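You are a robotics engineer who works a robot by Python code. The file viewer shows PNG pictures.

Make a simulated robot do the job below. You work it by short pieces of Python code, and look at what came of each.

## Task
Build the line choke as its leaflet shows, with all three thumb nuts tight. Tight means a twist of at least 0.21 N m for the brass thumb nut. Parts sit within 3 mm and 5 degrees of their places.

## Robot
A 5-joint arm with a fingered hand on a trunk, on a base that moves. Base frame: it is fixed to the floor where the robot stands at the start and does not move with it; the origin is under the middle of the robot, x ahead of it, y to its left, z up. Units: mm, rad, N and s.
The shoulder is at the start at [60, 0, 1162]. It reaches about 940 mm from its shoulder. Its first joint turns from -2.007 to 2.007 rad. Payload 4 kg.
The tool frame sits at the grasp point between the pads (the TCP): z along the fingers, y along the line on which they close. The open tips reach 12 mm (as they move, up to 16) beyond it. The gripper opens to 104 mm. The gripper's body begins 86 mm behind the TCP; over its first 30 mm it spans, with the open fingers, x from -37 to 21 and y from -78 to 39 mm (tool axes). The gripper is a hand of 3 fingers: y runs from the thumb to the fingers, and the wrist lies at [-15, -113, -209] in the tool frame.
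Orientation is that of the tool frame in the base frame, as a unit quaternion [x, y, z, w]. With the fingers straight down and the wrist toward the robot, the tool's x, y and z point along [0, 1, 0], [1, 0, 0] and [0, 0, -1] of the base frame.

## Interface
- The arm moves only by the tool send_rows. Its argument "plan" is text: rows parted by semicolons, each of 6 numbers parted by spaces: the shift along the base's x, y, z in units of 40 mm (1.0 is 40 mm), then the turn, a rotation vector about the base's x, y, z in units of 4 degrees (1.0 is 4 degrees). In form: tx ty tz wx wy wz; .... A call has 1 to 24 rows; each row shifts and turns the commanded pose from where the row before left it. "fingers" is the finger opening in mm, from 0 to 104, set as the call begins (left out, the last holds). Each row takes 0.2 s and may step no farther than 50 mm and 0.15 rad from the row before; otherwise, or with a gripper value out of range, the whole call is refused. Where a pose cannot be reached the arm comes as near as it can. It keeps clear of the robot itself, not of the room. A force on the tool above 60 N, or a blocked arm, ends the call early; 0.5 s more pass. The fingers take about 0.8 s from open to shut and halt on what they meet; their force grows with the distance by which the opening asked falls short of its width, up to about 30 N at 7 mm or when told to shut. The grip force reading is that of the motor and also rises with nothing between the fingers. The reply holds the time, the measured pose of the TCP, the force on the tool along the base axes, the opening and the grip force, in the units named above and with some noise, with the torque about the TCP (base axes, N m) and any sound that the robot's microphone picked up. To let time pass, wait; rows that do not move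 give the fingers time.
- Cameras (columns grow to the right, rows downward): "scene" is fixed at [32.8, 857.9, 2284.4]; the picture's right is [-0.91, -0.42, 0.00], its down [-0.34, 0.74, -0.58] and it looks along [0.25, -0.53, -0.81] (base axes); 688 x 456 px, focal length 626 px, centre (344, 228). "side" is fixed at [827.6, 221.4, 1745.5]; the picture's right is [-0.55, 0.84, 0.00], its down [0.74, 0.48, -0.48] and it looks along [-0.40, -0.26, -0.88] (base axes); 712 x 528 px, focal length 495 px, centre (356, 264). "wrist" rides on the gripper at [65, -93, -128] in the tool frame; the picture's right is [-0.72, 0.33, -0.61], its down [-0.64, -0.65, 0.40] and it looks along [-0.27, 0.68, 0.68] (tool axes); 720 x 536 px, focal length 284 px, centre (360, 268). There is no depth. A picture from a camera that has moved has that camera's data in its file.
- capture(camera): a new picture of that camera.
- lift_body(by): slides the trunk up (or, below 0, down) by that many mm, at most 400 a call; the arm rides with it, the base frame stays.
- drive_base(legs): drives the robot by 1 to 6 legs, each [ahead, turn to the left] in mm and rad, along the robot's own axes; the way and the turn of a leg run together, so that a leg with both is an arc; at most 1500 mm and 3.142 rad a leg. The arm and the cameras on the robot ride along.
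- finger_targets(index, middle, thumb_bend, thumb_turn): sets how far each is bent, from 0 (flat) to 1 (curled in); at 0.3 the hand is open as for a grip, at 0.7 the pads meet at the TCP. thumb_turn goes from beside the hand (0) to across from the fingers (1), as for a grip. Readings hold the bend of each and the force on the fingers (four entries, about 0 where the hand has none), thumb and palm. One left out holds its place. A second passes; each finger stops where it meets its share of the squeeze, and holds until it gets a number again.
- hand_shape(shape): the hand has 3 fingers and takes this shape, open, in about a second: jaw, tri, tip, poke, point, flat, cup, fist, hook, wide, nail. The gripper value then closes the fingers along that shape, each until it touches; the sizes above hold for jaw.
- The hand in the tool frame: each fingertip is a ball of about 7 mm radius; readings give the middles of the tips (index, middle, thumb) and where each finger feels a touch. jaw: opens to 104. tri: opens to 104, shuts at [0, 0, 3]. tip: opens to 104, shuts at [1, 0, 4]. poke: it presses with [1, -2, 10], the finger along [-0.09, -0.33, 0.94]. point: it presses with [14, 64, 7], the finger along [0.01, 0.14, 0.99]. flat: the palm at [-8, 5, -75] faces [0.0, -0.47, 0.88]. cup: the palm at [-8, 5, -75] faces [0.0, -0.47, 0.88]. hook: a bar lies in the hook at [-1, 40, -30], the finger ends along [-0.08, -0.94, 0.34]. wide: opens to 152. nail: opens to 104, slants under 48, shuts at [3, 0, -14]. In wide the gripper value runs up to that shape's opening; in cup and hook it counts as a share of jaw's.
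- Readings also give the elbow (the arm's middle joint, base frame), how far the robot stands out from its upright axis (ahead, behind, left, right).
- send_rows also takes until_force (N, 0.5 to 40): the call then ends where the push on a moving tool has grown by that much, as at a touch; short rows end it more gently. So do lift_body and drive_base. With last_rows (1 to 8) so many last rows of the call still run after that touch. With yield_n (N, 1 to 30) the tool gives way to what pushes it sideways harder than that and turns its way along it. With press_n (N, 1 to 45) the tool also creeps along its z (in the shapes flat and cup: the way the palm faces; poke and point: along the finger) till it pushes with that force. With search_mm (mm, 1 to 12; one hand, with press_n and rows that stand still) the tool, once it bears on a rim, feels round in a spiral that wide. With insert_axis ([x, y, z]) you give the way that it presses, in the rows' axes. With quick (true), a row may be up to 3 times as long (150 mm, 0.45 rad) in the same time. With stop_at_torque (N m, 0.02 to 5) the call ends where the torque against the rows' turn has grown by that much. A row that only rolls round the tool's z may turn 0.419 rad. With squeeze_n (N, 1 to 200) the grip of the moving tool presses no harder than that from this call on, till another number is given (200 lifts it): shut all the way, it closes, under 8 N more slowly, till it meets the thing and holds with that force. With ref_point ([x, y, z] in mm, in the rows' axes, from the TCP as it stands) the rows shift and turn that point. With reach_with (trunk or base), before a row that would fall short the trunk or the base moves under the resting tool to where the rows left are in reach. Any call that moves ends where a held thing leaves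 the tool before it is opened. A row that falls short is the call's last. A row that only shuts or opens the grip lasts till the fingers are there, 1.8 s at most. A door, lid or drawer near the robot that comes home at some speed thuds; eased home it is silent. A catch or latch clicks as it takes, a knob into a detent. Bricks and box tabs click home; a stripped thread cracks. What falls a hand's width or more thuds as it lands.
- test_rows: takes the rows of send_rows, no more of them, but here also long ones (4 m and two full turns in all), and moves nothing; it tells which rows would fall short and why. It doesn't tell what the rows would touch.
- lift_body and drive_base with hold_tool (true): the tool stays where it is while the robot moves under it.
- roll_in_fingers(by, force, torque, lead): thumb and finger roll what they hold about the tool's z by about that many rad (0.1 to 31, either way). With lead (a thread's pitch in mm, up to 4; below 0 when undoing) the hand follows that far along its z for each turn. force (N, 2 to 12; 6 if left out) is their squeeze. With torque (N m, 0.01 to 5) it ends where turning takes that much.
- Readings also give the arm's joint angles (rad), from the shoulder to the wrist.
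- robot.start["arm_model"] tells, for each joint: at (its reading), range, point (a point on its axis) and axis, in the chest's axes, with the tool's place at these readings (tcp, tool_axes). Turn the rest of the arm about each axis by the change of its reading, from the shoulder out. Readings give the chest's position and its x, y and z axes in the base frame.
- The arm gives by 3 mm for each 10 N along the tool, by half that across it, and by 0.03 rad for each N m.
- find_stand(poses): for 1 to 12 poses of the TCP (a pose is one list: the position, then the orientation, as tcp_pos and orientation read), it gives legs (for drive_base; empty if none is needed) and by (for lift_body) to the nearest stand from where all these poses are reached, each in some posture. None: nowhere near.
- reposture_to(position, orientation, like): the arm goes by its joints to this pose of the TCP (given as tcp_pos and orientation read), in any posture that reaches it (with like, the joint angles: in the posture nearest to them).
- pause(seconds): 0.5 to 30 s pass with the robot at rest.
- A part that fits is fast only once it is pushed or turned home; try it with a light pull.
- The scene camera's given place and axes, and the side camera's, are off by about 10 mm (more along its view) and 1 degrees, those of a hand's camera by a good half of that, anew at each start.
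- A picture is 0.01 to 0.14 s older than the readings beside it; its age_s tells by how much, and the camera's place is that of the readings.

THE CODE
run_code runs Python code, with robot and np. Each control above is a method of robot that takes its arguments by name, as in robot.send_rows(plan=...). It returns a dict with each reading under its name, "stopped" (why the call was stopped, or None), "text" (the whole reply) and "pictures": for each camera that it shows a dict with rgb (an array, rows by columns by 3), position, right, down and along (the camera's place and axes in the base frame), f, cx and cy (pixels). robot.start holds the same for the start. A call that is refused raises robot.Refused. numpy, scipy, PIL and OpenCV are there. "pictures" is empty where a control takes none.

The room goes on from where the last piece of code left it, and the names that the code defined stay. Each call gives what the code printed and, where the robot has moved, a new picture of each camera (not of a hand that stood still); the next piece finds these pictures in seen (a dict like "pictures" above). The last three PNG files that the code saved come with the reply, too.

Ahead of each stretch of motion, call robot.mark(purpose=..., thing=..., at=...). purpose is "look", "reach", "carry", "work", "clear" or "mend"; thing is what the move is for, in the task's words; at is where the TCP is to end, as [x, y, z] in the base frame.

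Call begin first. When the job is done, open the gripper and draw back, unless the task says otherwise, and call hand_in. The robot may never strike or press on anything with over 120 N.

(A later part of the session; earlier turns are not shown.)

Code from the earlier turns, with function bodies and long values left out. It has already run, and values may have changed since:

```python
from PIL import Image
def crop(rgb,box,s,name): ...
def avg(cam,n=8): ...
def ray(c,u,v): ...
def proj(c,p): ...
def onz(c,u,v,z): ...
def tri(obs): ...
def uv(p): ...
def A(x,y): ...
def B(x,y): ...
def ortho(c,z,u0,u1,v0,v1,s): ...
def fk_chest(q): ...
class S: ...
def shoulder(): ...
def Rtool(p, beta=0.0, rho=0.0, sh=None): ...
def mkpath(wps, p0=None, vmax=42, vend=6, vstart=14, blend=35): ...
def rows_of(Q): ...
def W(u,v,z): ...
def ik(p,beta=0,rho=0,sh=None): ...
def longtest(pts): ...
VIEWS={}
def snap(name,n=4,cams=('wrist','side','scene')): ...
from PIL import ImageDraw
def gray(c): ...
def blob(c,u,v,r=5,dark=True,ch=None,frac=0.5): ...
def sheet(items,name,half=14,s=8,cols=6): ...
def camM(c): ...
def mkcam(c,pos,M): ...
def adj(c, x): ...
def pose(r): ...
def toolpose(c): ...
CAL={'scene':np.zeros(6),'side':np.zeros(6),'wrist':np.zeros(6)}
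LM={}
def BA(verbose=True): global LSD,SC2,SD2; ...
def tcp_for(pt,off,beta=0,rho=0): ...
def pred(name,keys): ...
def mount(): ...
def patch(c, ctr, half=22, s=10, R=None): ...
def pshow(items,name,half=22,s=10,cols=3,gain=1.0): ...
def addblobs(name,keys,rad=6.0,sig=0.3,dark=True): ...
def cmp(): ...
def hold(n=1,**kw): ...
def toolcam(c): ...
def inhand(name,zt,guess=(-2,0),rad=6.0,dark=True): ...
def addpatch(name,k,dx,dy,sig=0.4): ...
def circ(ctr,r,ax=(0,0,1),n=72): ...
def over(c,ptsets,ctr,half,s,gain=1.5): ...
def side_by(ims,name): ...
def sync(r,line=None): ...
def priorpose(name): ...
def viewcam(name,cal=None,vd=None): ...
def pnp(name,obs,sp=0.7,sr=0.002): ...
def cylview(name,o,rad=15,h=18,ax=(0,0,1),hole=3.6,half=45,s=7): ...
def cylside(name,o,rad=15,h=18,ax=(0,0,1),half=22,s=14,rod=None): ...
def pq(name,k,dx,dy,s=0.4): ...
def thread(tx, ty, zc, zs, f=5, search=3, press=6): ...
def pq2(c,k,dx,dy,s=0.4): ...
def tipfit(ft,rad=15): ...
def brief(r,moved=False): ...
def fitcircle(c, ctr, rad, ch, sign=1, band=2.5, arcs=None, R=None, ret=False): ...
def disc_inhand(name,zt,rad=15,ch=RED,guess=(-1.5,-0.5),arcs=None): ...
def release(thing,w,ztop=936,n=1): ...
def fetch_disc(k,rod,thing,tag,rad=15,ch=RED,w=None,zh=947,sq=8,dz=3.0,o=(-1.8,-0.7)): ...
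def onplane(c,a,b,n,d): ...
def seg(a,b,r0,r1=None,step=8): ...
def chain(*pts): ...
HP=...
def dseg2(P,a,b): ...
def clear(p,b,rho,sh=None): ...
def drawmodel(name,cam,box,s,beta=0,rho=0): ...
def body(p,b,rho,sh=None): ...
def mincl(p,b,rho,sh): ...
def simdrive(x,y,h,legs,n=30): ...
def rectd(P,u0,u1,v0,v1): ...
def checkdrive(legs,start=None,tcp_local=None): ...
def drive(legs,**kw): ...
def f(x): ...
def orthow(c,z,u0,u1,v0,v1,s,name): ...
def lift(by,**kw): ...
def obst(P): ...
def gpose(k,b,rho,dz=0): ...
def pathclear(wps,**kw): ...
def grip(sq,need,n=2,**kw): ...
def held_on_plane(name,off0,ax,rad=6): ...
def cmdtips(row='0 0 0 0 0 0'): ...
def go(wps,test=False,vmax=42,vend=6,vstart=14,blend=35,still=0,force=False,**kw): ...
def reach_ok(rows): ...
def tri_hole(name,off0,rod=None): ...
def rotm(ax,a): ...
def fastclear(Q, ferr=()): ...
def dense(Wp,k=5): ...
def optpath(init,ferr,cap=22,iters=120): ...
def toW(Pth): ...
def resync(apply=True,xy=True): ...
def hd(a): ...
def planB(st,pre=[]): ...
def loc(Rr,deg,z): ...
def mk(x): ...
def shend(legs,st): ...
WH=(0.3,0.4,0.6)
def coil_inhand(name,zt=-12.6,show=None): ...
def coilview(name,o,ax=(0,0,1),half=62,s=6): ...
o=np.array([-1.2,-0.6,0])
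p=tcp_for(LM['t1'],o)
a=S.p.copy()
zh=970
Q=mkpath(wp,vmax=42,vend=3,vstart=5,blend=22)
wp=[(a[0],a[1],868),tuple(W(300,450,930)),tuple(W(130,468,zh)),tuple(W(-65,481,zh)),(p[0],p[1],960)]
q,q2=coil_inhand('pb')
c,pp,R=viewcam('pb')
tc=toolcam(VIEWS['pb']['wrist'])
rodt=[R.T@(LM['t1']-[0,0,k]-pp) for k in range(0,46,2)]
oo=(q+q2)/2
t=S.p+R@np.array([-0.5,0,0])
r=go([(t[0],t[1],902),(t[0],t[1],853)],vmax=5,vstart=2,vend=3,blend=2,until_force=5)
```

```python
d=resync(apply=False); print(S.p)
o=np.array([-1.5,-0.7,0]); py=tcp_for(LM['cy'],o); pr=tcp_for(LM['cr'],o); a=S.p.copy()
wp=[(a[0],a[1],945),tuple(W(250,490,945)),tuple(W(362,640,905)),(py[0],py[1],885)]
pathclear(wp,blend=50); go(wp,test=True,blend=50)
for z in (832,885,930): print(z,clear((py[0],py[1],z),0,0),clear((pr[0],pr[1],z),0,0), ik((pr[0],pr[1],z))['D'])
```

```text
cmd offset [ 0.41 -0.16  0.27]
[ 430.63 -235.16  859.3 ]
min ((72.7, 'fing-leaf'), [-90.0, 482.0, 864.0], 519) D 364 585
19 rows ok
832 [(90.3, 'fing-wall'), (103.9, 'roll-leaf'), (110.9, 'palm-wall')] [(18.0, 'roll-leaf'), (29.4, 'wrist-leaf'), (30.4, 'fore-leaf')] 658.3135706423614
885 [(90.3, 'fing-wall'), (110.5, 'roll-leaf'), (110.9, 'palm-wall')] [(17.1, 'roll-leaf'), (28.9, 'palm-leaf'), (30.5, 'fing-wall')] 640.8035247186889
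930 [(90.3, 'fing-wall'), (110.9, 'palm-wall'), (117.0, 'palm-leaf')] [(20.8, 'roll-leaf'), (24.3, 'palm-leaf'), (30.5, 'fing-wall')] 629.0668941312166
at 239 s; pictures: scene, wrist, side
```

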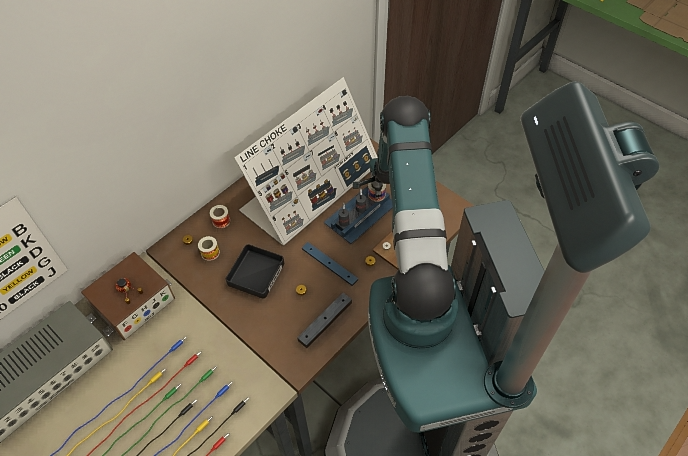

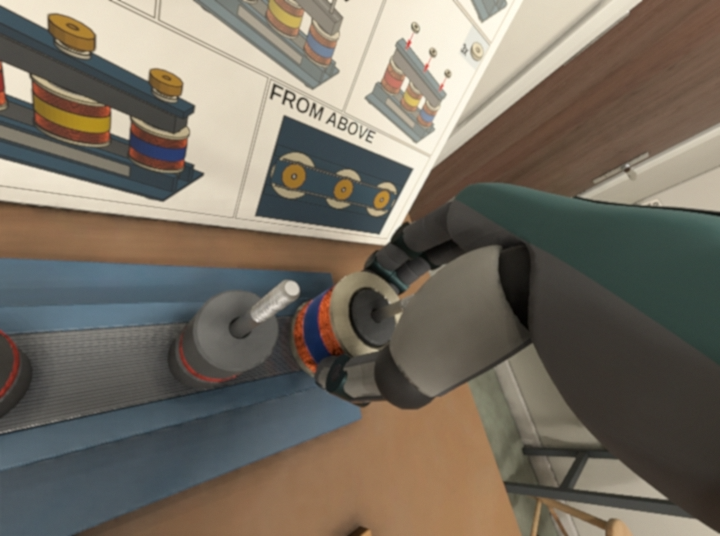

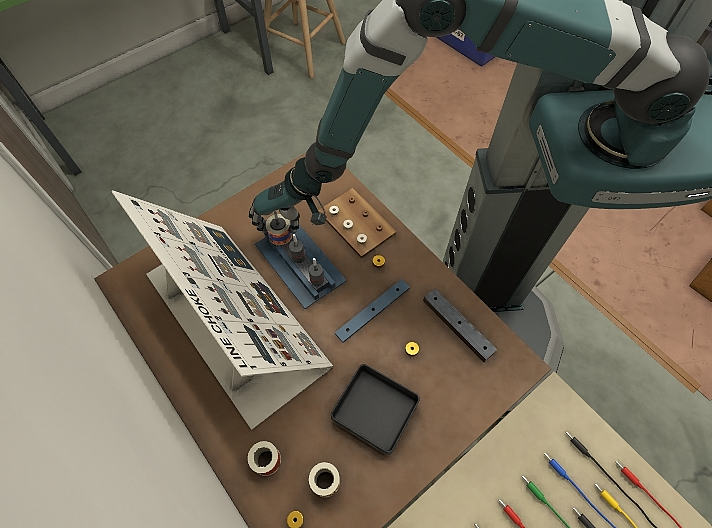

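```python
r=release('blue coil',68,ztop=938,n=2)
a=S.p.copy()
robot.mark(purpose='reach',thing='yellow coil',at=[py[0],py[1],832.5])
wp=[tuple(W(-60,482,950)),tuple(W(250,490,945)),tuple(W(362,640,905)),(py[0],py[1],885)]
r=go(wp,blend=50,vstart=25,vend=4,still=1)
v=snap('hy',cams=('wrist','side'))
c,pp,R=viewcam('hy')
q,rr,e=fitcircle(c,LM['cy'],26.5,WH); print(q-LM['cy'],rr,e,uv(q))
q2,rr2,e2=fitcircle(c,LM['cy'],15.7,WH,sign=-1); print(q2-LM['cy'],rr2,e2)
cs=adj(VIEWS['hy']['side'],CAL['side'])
pshow([(c,LM['cy'],[15.7,26.5],'wrist'),(c,LM['cr'],[15.7,26.5],'red'),(cs,np.r_[LM['t1'][:2],869.3],[15.7,26.5],'blue seated')],'/tmp/a.png',half=36,s=6)
```

```text
t 239.9 tcp [431.1, -234.6, 858.8] cmd [ 430.6 -235.2  859.3] F [0.0, 0.1, 0.1] T [-0.03, 0.02, -0.02] w 71.2 g 0.1 [0.1, 0.1, 0.0, 0.0, 0.0, 0.0]
   > mean force: [-0.09, -0.11, -0.19]
t 241.2 tcp [431.9, -234.2, 938.3] cmd [ 430.6 -235.2  938. ] F [0.2, -0.4, 0.3] T [-0.01, 0.03, -0.03] w 70.2 g 0.0 [0.1, 0.0, 0.0, 0.1, 0.0, 0.0]
t 245.2 tcp [787.7, 132.3, 886.4] cmd [788.8 133.4 886.4] F [0.0, 1.1, -0.5] T [0.0, 0.02, 0.01] w 70.2 g 0.1 [0.1, 0.0, 0.0, 0.1, 0.1, 0.0]
[ 0.43 -1.5   0.  ] 26.662995552241618 0.1567551034252883 [369.03 708.67 844.78]
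[ 0.1  -1.09  0.  ] 15.689005596936392 0.09965385977294794
at 245 s; pictures: scene, wrist, side, a.png
```

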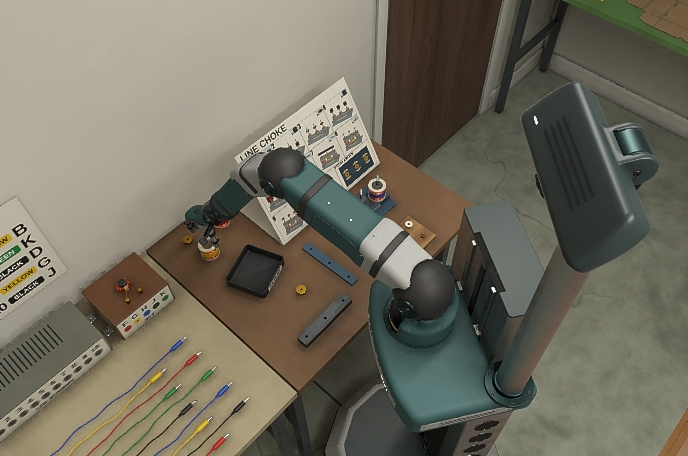

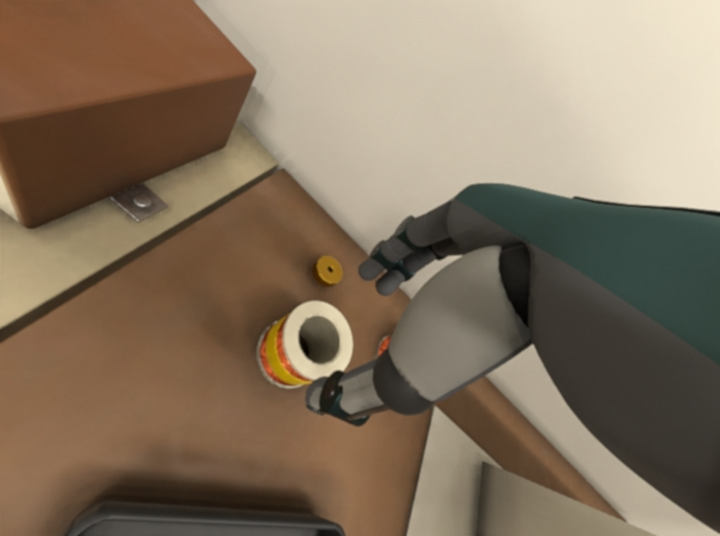

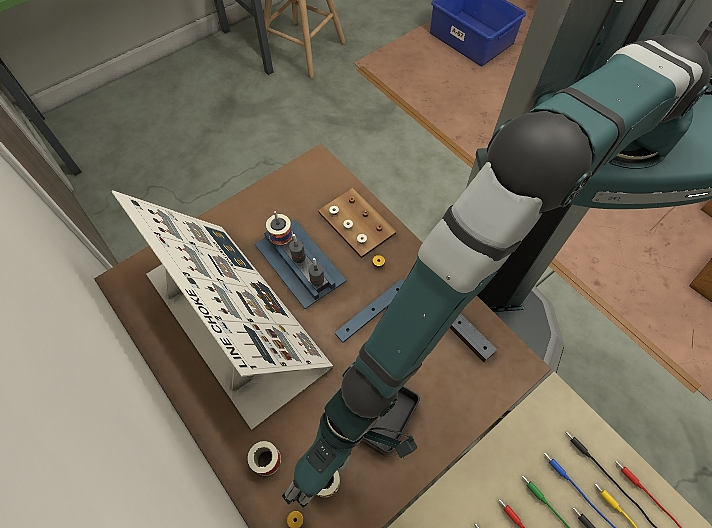

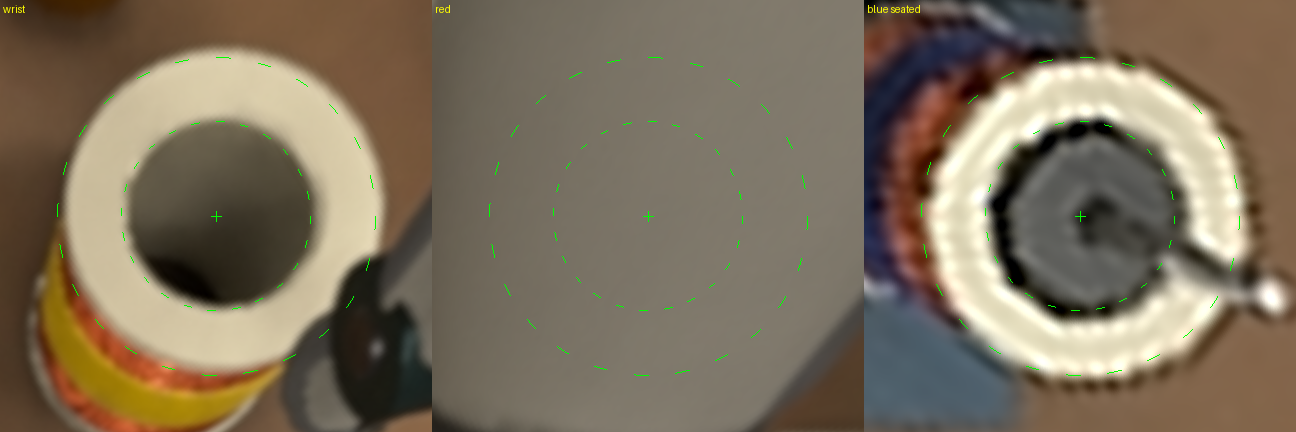

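```python
tgt=((q+q2)/2*0.7+LM['cy']*0.3); p=tcp_for(tgt,[-1.3,-0.7,0])+(S.p-pp)*0.5; print(p,S.p,pp)
r=go([(p[0],p[1],865),(p[0],p[1],832.5)],blend=20,vmax=25,vstart=10,vend=4)
r=grip(15,12,n=3)
v=snap('gy',cams=('wrist',))
q,q2=coil_inhand('gy'); coilview('gy',(q+q2)/2).save('/tmp/a.png')
```

```text
[789.55 133.31 844.51] [788.84 133.4  886.4 ] [787.73 131.36 886.94]
t 246.4 tcp [790.9, 132.0, 830.0] cmd [789.5 133.3 831.2] F [0.3, 0.9, -0.8] T [-0.01, 0.01, 0.0] w 70.2 g 0.0 [0.1, 0.0, 0.1, 0.0, 0.0, 0.1]
t 248.6 tcp [790.9, 132.2, 829.8] cmd [789.5 133.3 831.2] F [-0.6, -0.5, 0.1] T [0.02, 0.0, 0.01] w 42.0 g 15.1 [8.7, 6.2, 0.0, 0.0, 15.1, 0.0]
   > mean force: [0.21, 0.25, -0.07]
   > touch: [[4.1, 20.7, 3.0], [-10.0, 21.0, 3.9], [0.0, -27.6, 3.0]]
[[6.0, 24.9, 3.3], [-10.6, 25.8, 4.0], [0.4, -33.3, 2.7]]
flange [ -3.32  -1.75 -12.6 ] 26.659141417749716 0.15914141774971569 bore [ -2.48  -2.8  -12.6 ] 15.731009587743609 0.09738280452527626
at 249 s; pictures: scene, wrist, side, a.png
```

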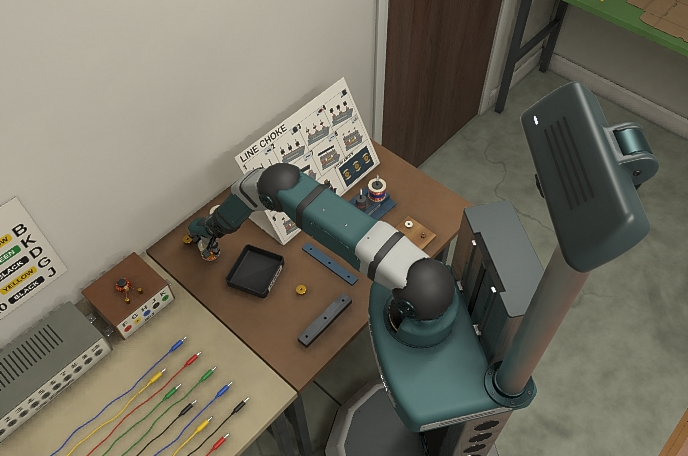

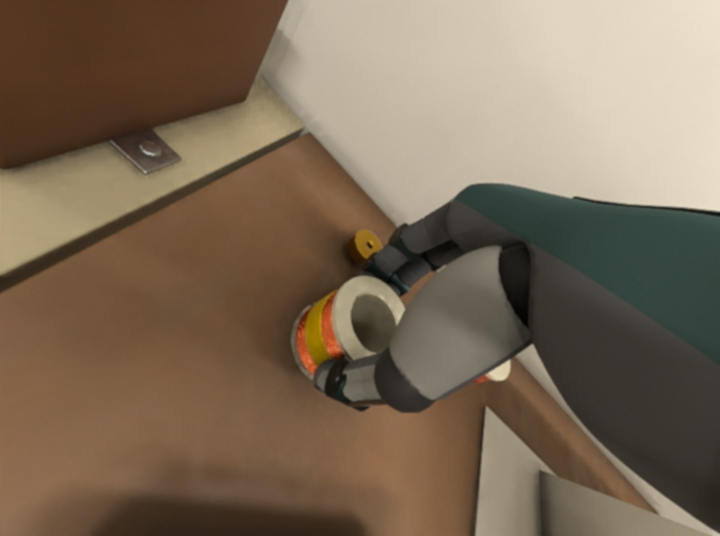

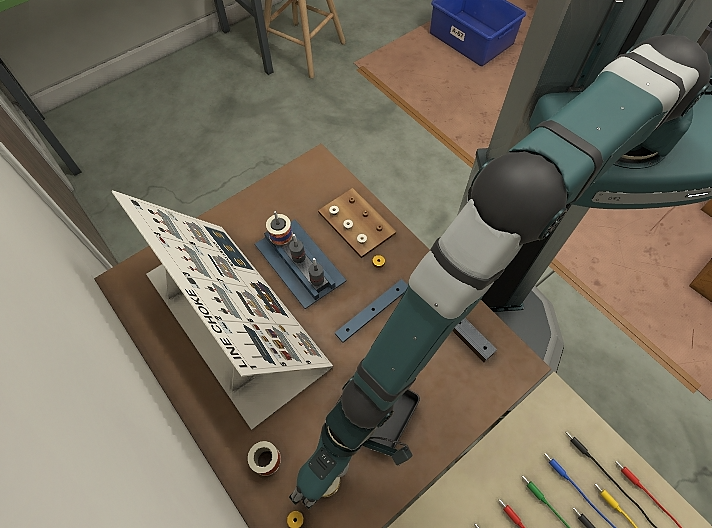

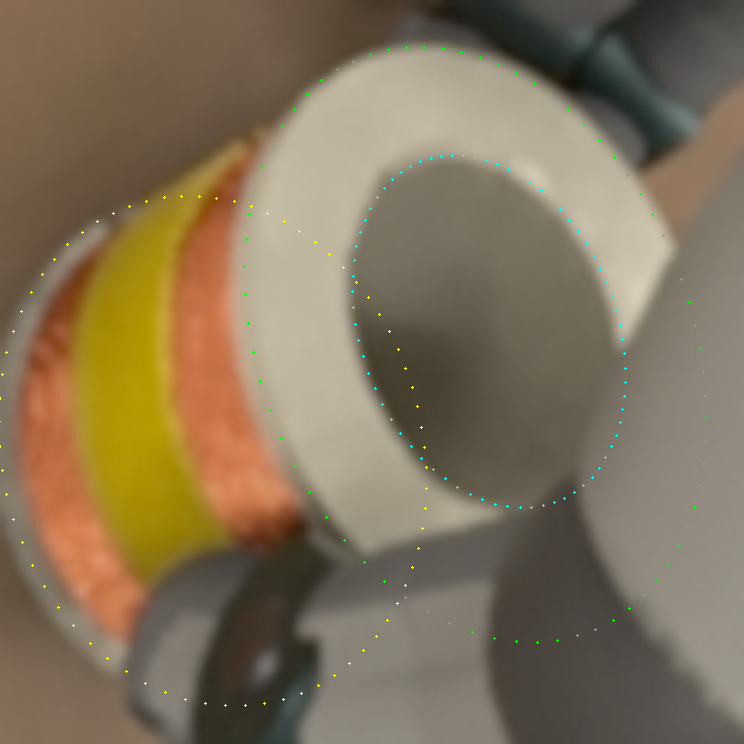

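```python
o=np.array([-2.2,-3.1,0]); p=tcp_for(LM['t2'],o); a=S.p.copy(); zh=968
robot.mark(purpose='carry',thing='yellow coil onto the middle rod',at=[p[0],p[1],857])
wp=[(a[0],a[1],880),tuple(W(350,610,920)),tuple(W(250,490,955)),tuple(W(120,482,zh)),tuple(W(8,484,zh)),(p[0],p[1],960)]
assert pathclear(wp,blend=40)>40
r=go(wp,blend=40,vstart=5,vend=9)
r=go([(p[0],p[1],903.5)],vmax=18,vstart=10,vend=3,still=1)
def coilcheck(name,rod,zt):
    v=snap(name,cams=('wrist','side'))
    q,q2=coil_inhand(name,zt)
    c,pp,R=viewcam(name); tc=toolcam(VIEWS[name]['wrist'])
    rodt=[R.T@(LM[rod]-[0,0,k]-pp) for k in range(0,46,2)]; print('rod tip in tool',rodt[0],pp)
    oo=q2+np.array([-0.4,0.4,0])
    over(tc,[circ(oo,26.5),circ(oo+[0,0,43.5],26.5),circ(oo,15.8),np.vstack([circ(rodt[0],3,n=24),rodt])],oo+[0,0,18],70,6).save('/tmp/a.png')
    return oo,rodt[0],R
oo,rt,R=coilcheck('py','t2',-13.2)
```

```text
min ((82.1, 'fing-leaf'), [304.0, 555.0, 936.0], 420) D 357 603
t 252.4 tcp [457.7, -168.4, 959.9] cmd [ 456.7 -170.2  960. ] F [-0.8, 0.7, -2.1] T [-0.01, -0.03, -0.01] w 41.6 g 15.0 [8.7, 6.4, 0.1, 0.0, 14.7, 0.0]
   > touch: [[4.3, 20.8, 3.9], [-10.3, 21.9, 5.0], [0.8, -27.7, 3.4]]
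t 253.9 tcp [457.8, -168.8, 904.0] cmd [ 456.7 -170.2  903.7] F [0.4, 0.4, -2.4] T [-0.03, -0.05, 0.0] w 41.6 g 15.2 [8.6, 6.4, 0.0, 0.0, 14.6, 0.0]
   > touch: [[3.7, 20.7, 3.3], [-10.0, 22.5, 3.3], [-0.1, -28.1, 3.6]]
flange [ -3.85  -3.77 -13.2 ] 27.750603497582134 0.23233033865209762 bore [ -2.54  -3.17 -13.2 ] 15.495854054967438 0.07835962644699723
rod tip in tool [ -3.24  -2.99 -11.79] [ 457.54 -169.53  904.12]
at 254 s; pictures: scene, wrist, side, a.png
```

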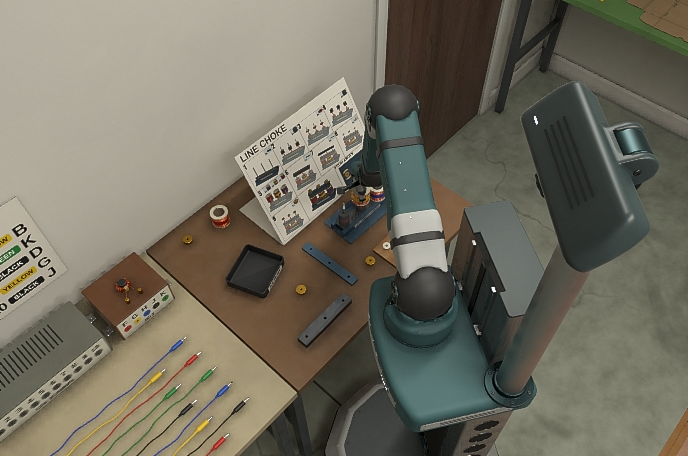

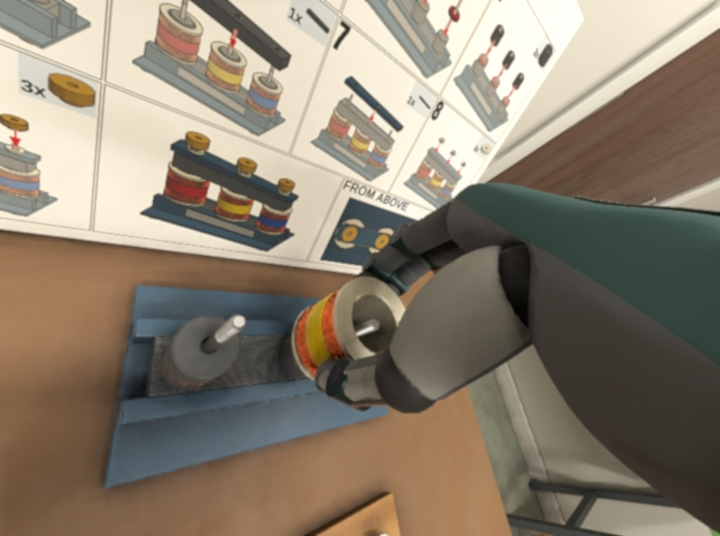

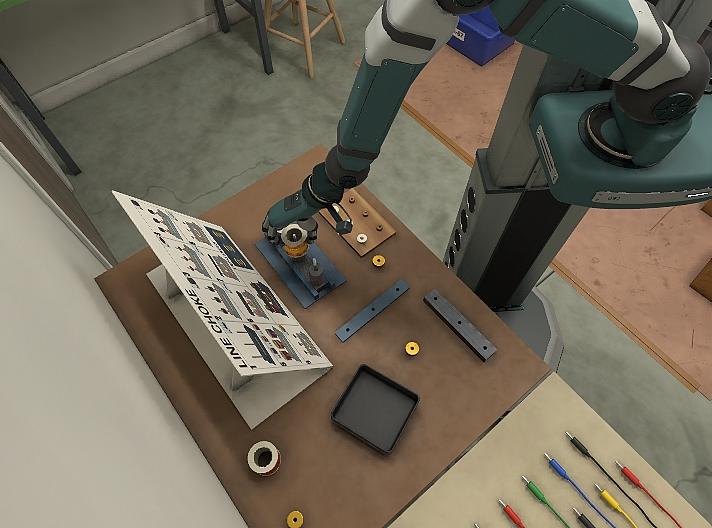

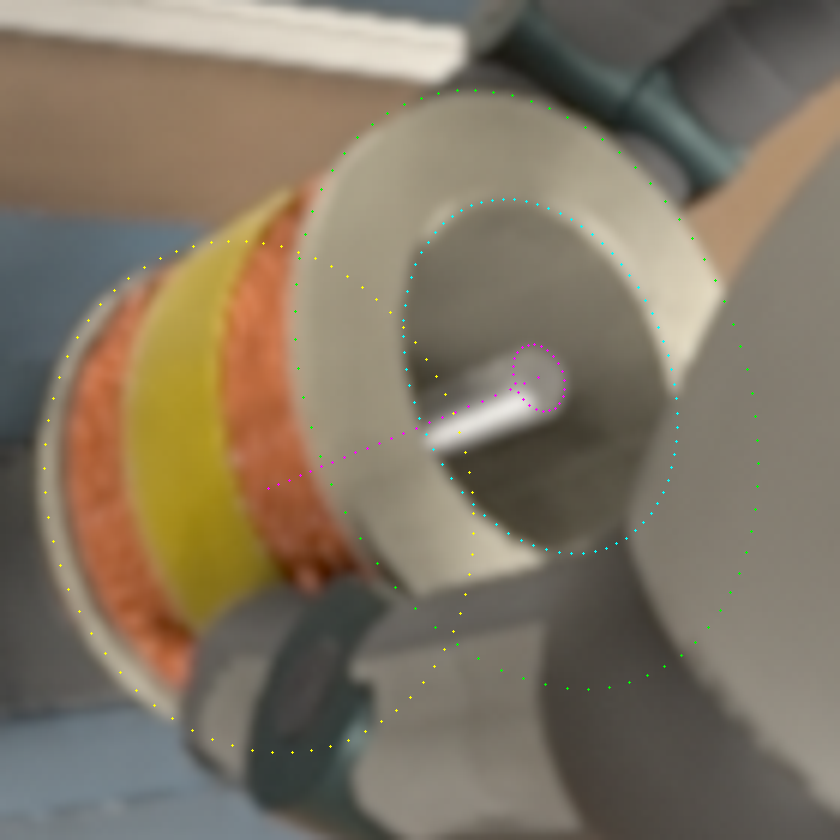

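```python
t=S.p+R@np.array([-0.8,-0.1,0])
r=go([(t[0],t[1],901.5),(t[0],t[1],852)],vmax=5,vstart=2,vend=3,blend=2,until_force=5); print(r['stopped'])
```

```text
t 256.8 tcp [455.6, -169.7, 857.6] cmd [ 456.  -170.6  857.6] F [-0.3, -0.6, -1.8] T [-0.01, 0.0, -0.02] w 40.6 g 15.1 [8.9, 6.2, 0.0, 0.0, 14.3, 0.0]
   > touch: [[4.0, 20.7, 4.0], [-9.9, 22.0, 3.9], [0.6, -28.8, 3.9]]
   > stopped in row 12: the force on the tool changed by as much as was asked; the commanded pose now lies on the row's line, as far along as the tool got
stopped in row 12: the force on the tool changed by as much as was asked; the commanded pose now lies on the row's line, as far along as the tool got
at 257 s; pictures: scene, wrist, side
```

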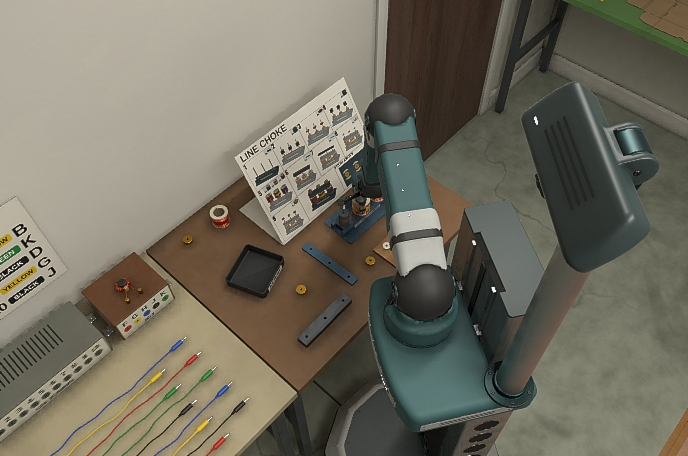

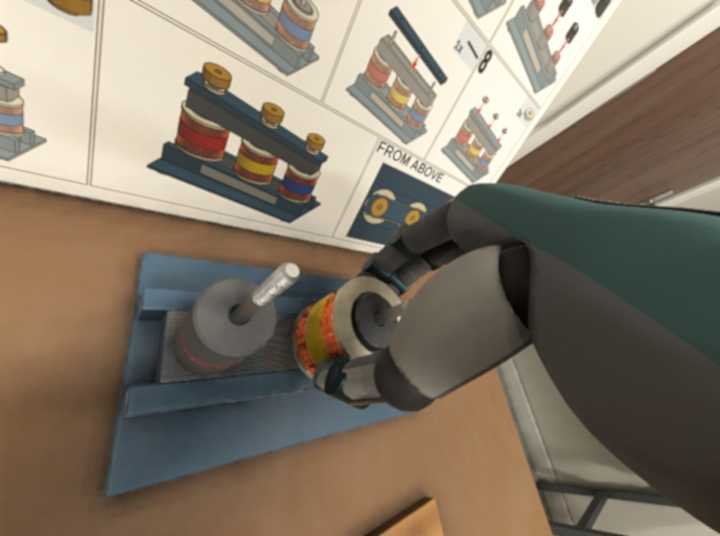

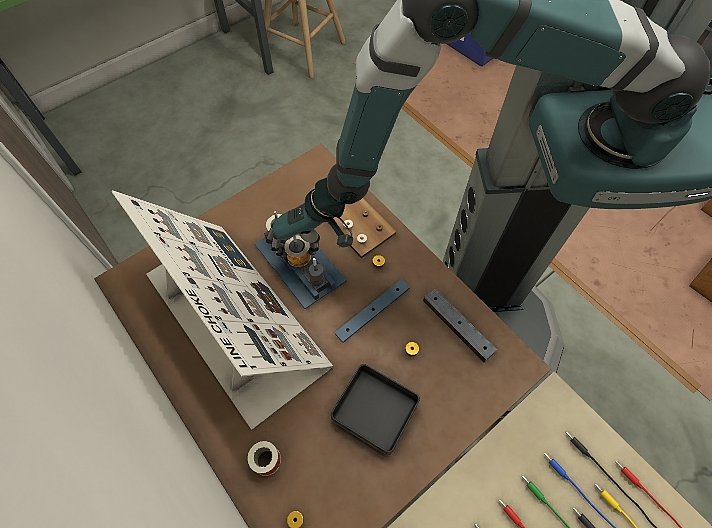

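```python
v=VIEWS['hy']; cs=adj(v['side'],CAL['side']); pc,Rc=v['cmd']
ob,k=body(pc,0,0)
print({n:np.array(P).shape for n,P in ob.items()})
```

```text
{'fing': (50, 4), 'palm': (24, 4), 'roll': (5, 4), 'wrist': (1, 4), 'cam': (10, 4), 'fore': (25, 4)}
at 257 s; pictures: none, as the robot has not moved
```

```python
def draw_model(c,ob,box,s,extra=()):
    im=Image.fromarray(np.clip(255*(np.clip(np.asarray(c['rgb'],float),0,255)/255)**(1/1.4),0,255).astype(np.uint8)).crop(box); im=im.resize((int(im.width*s),int(im.height*s)),Image.BICUBIC); d=ImageDraw.Draw(im)
    for n,P in ob.items():
        if n in('fing','cam'): continue
        for x in P[::1 if n in ('roll','wrist') else 3]:
            q=(proj(c,x[:3])-box[:2])*s; rr=x[3]*c['f']/((x[:3]-c['position'])@c['along'])*s
            for a in range(0,360,20): d.arc([q[0]-rr,q[1]-rr,q[0]+rr,q[1]+rr],a,a+4,fill={'roll':(255,0,0),'wrist':(255,255,0)}.get(n,(0,255,0)))
    for P in extra:
        for a,b in (proj(c,P)-box[:2])*s: d.ellipse([a-1,b-1,a+1,b+1],fill=(255,0,255))
    return im
edge=np.array([W(214,569.5+t*150.8,804+t*259.3) for t in np.linspace(0,1,30)])
im1=draw_model(cs,ob,(200,310,460,528),3.6,[edge])
sc=robot.capture(camera='scene')['pictures']['scene']; sc=adj(sc,CAL['scene'])
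im2=draw_model(sc,{},(170,130,310,260),5,[edge])
side_by([im1,im2],'/tmp/a.png')
print(HP['roll'],HP['wrist'])
o_,k_=body((pr[0],pr[1],835),0,0); print([uv(x[:3]).round().tolist() for x in o_['roll']],uv(k_['w']))
```

```text
[[ -15.1   -83.4  -169.27   34.  ]
 [ -15.1   -78.89 -163.28   34.  ]
 [ -15.1   -74.37 -157.3    34.  ]
 [ -15.1   -69.86 -151.31   34.  ]
 [ -15.1   -65.34 -145.32   34.  ]] [[ -15.1 -113.5 -209.2   40. ]]
[[267.0, 686.0, 1004.0], [267.0, 690.0, 998.0], [267.0, 695.0, 992.0], [267.0, 699.0, 986.0], [267.0, 704.0, 980.0]] [ 269.16  655.9  1044.2 ]
at 257 s; pictures: a.png
```

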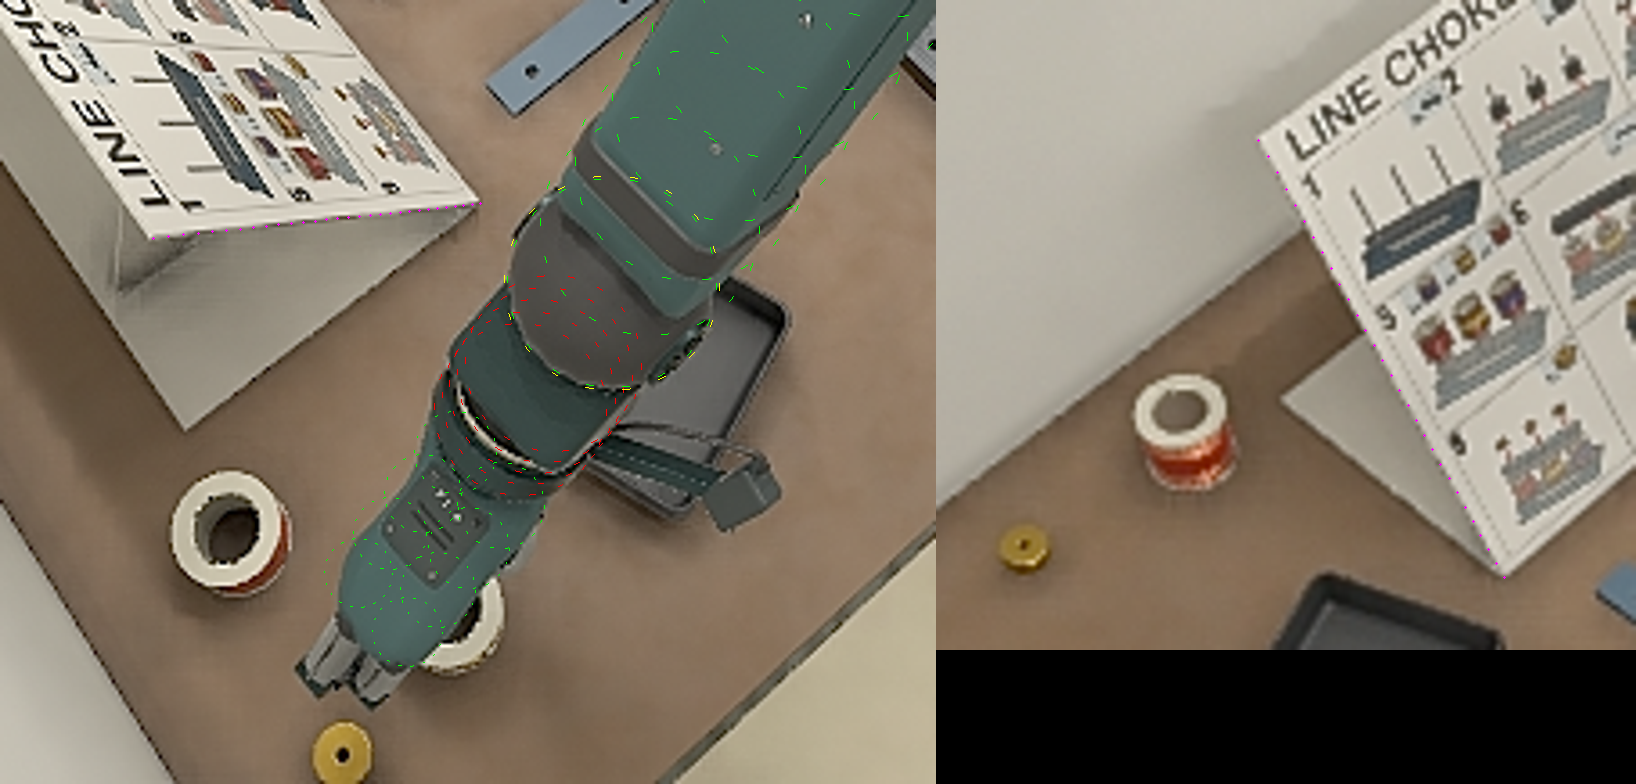

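```python
r=release('yellow coil',68,ztop=938,n=2)
pr=tcp_for(LM['cr'],[-1.0,-0.7,0])
robot.mark(purpose='reach',thing='red coil',at=[pr[0],pr[1],832.5])
wp=[tuple(W(10,482,950)),tuple(W(260,490,945)),tuple(W(325,600,920)),tuple(W(312,745,888)),(pr[0],pr[1],878)]
assert pathclear(wp,blend=45)>14
r=go(wp,blend=45,vstart=25,vend=3,still=1)
v=snap('hr',cams=('wrist','side'))
c,pp,R=viewcam('hr')
q,rr,e=fitcircle(c,LM['cr'],26.5,WH); print(q-LM['cr'],rr,e,uv(q))
q2,rr2,e2=fitcircle(c,LM['cr'],15.7,WH,sign=-1); print(q2-LM['cr'],rr2,e2,pp,S.p)
cs=adj(VIEWS['hr']['side'],CAL['side'])
pshow([(c,LM['cr'],[15.7,26.5],'red'),(cs,np.r_[LM['t1'][:2],870],[15.7,26.5],'blue seated'),(cs,np.r_[LM['t2'][:2],870],[15.7,26.5],'yellow seated')],'/tmp/a.png',half=36,s=6)
```

```text
t 258.2 tcp [455.7, -169.8, 857.3] cmd [ 456.  -170.6  857.6] F [0.8, 0.3, -0.1] T [-0.01, 0.0, 0.01] w 67.4 g 0.1 [0.0, 0.0, 0.0, 0.0, 0.0, 0.1]
   > mean force: [-0.21, 0.18, 0.06]
t 259.5 tcp [456.3, -168.1, 936.0] cmd [ 456.  -170.6  938. ] F [-0.4, 0.8, 0.0] T [-0.01, 0.04, 0.0] w 67.4 g 0.0 [0.1, 0.0, 0.0, 0.0, 0.0, 0.0]
min ((16.8, 'roll-leaf'), [277.0, 770.0, 878.0], 643) D 361 643
t 263.3 tcp [819.8, 24.4, 879.6] cmd [818.1  24.5 879.6] F [0.5, 0.6, 0.5] T [0.02, -0.02, 0.0] w 67.4 g 0.2 [0.0, 0.1, 0.1, 0.0, 0.0, 0.0]
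[-0.12 -2.74  0.  ] 26.72929446970309 0.13959925632553905 [273.86 770.02 844.78]
[-0.37 -2.2   0.  ] 15.811202811035713 0.10641619454454698 [819.06  24.1  879.2 ] [818.13  24.51 879.6 ]
at 263 s; pictures: scene, wrist, side, a.png
```

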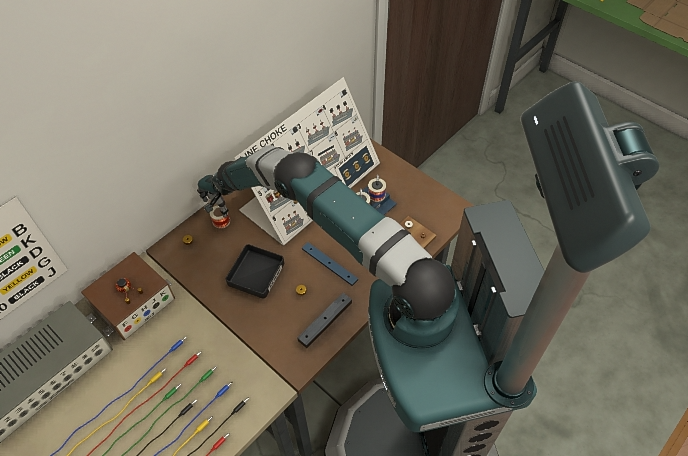

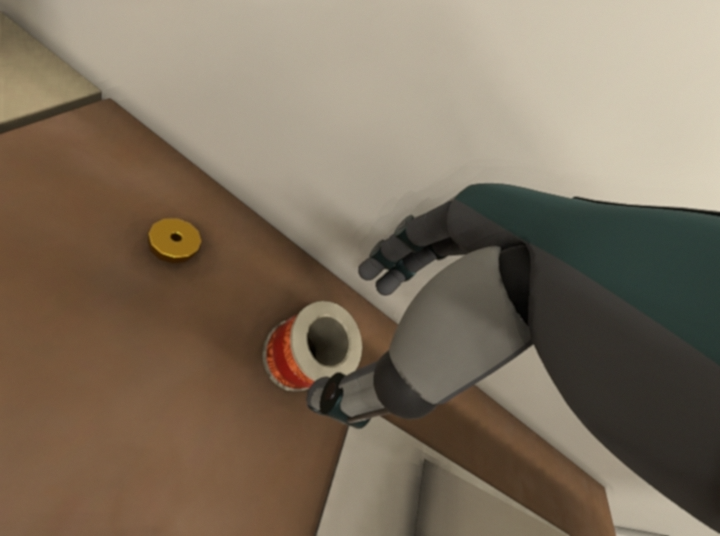

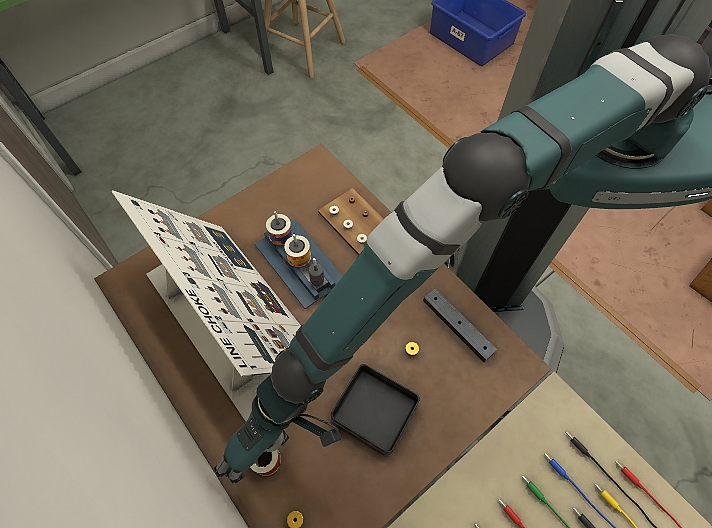

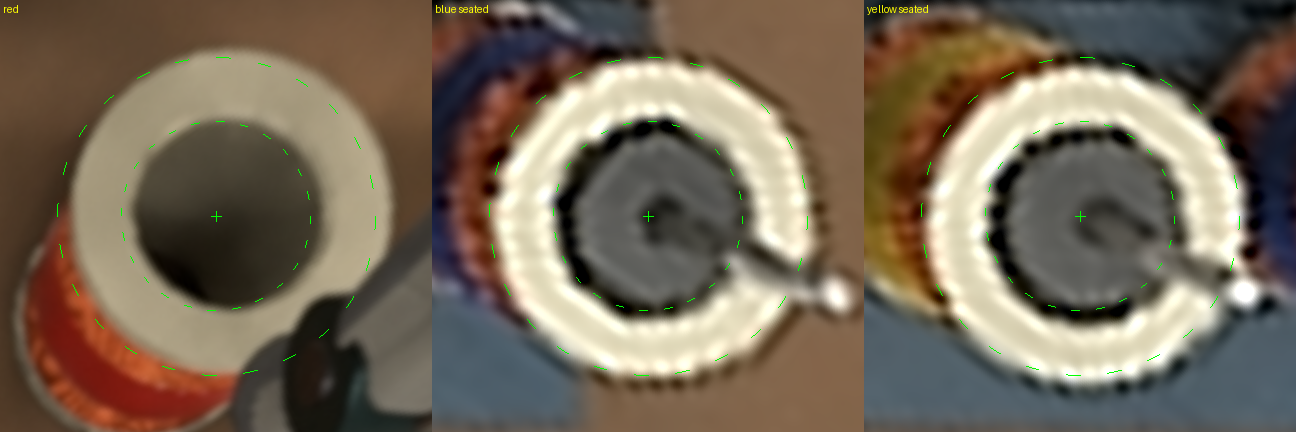

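```python
tgt=((q+q2)/2*0.8+LM['cr']*0.2); p=tcp_for(tgt,[-1.3,-0.7,0])+(S.p-pp); print(p,clear((p[0],p[1],832),0,0))
r=go([(p[0],p[1],862),(p[0],p[1],832.5)],blend=15,vmax=20,vstart=8,vend=4)
r=grip(15,12,n=3)
v=snap('gr',cams=('wrist',)); pp=viewcam('gr')[1]; print(pp)
q,q2=coil_inhand('gr',pp[2]-844.7); coilview('gr',(q+q2)/2).save('/tmp/a.png')
```

```text
[817.12  23.21 845.18] [(16.2, 'roll-leaf'), (28.4, 'wrist-leaf'), (29.4, 'fore-leaf')]
t 264.5 tcp [817.7, 23.9, 833.9] cmd [817.1  23.2 833.2] F [-0.4, 0.6, 0.0] T [-0.03, -0.01, 0.0] w 67.4 g 0.0 [0.0, 0.1, 0.0, 0.0, 0.1, 0.0]
t 266.0 tcp [817.3, 24.1, 833.8] cmd [817.1  23.2 833.2] F [-0.3, -0.3, 0.7] T [0.03, -0.01, -0.03] w 44.0 g 14.9 [8.5, 4.5, 0.0, 0.1, 12.4, 0.1]
   > mean force: [0.03, 0.02, 0.06]
   > touch: [[4.7, 24.2, 4.3], [-10.1, 24.0, 4.6], [-1.2, -26.3, 2.3]]
[[7.0, 28.9, 4.8], [-11.5, 28.6, 4.0], [-0.1, -31.1, 2.2]]
[816.99  23.47 833.49]
flange [ -2.04  -0.63 -11.21] 27.626918027579382 0.2552312199903817 bore [ -0.98  -0.3  -11.21] 15.678282133994227 0.09158017024378395
at 266 s; pictures: scene, wrist, side, a.png
```

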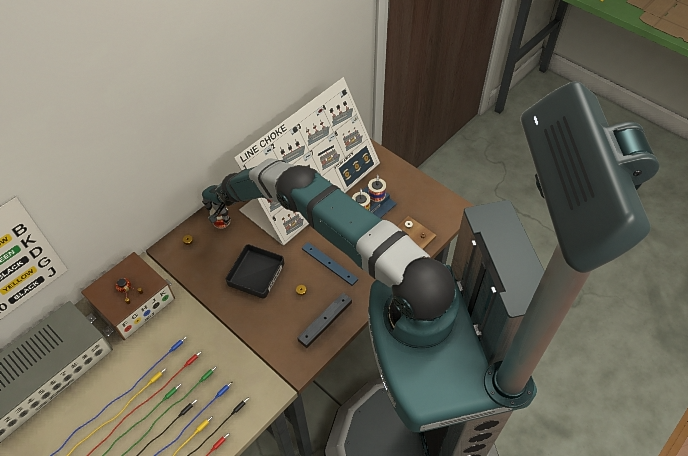

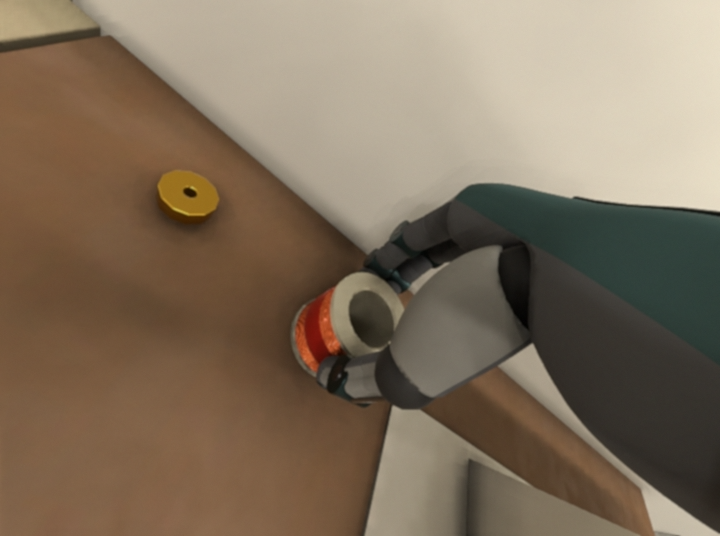

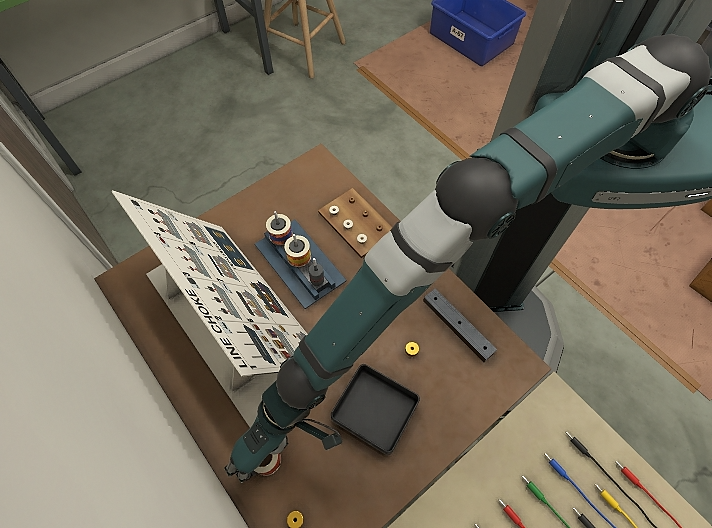

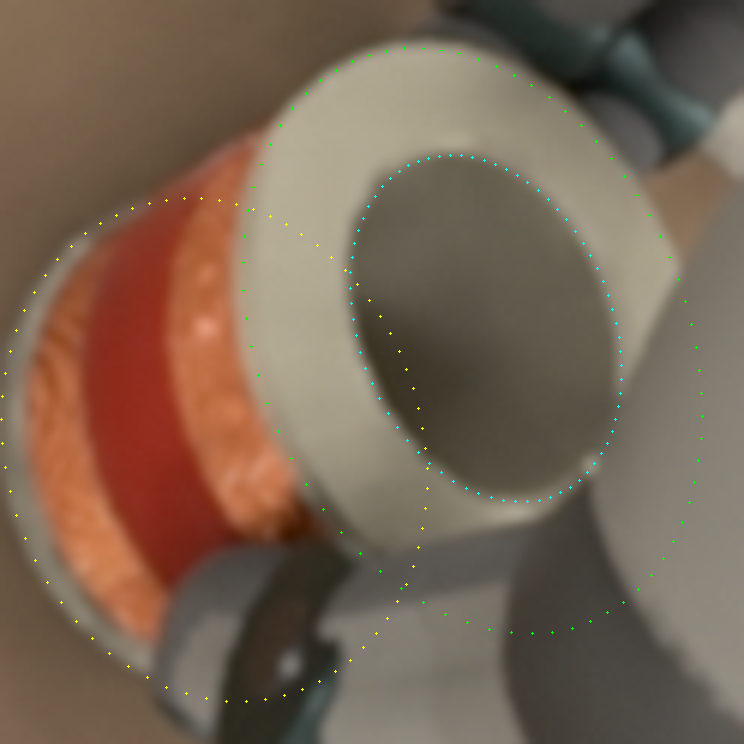

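```python
o=np.array([-0.8,-0.5,0]); p=tcp_for(LM['t3'],o); a=S.p.copy(); zh=968
robot.mark(purpose='carry',thing='red coil onto the left rod',at=[p[0],p[1],858])
wp=[(a[0],a[1],852),tuple(W(315,725,885)),tuple(W(325,600,925)),tuple(W(255,490,955)),tuple(W(78,485,zh)),(p[0],p[1],961)]
assert pathclear(wp,blend=40)>14
r=go(wp,blend=40,vstart=5,vend=9)
r=go([(p[0],p[1],906)],vmax=18,vstart=10,vend=3,still=1)
oo,rt,R=coilcheck('pr','t3',-11.2)
```

```text
min ((16.0, 'roll-leaf'), [276.0, 769.0, 843.0], 654) D 358 656
t 269.8 tcp [475.4, -101.2, 957.9] cmd [ 477.6 -102.7  961. ] F [0.6, 0.9, -1.4] T [0.0, -0.01, 0.0] w 43.6 g 15.7 [9.1, 5.4, 0.1, 0.0, 13.7, 0.0]
   > touch: [[5.1, 24.1, 3.7], [-9.6, 24.5, 3.7], [-1.0, -26.1, 2.8]]
t 271.1 tcp [477.3, -101.1, 905.2] cmd [ 477.6 -102.7  905.7] F [0.5, 0.1, -1.7] T [0.02, 0.0, -0.01] w 43.7 g 15.3 [9.0, 5.8, 0.1, 0.1, 14.0, 0.0]
   > touch: [[5.5, 23.8, 4.4], [-10.1, 24.1, 4.0], [-2.4, -26.0, 2.6]]
flange [ -2.63   0.2  -11.2 ] 26.547106114884706 0.3002761587338405 bore [ -2.1   -0.73 -11.2 ] 15.552049370482118 0.1430573685498615
rod tip in tool [ -0.99   0.26 -10.48] [ 477.22 -101.98  905.43]
at 271 s; pictures: scene, wrist, side, a.png
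```

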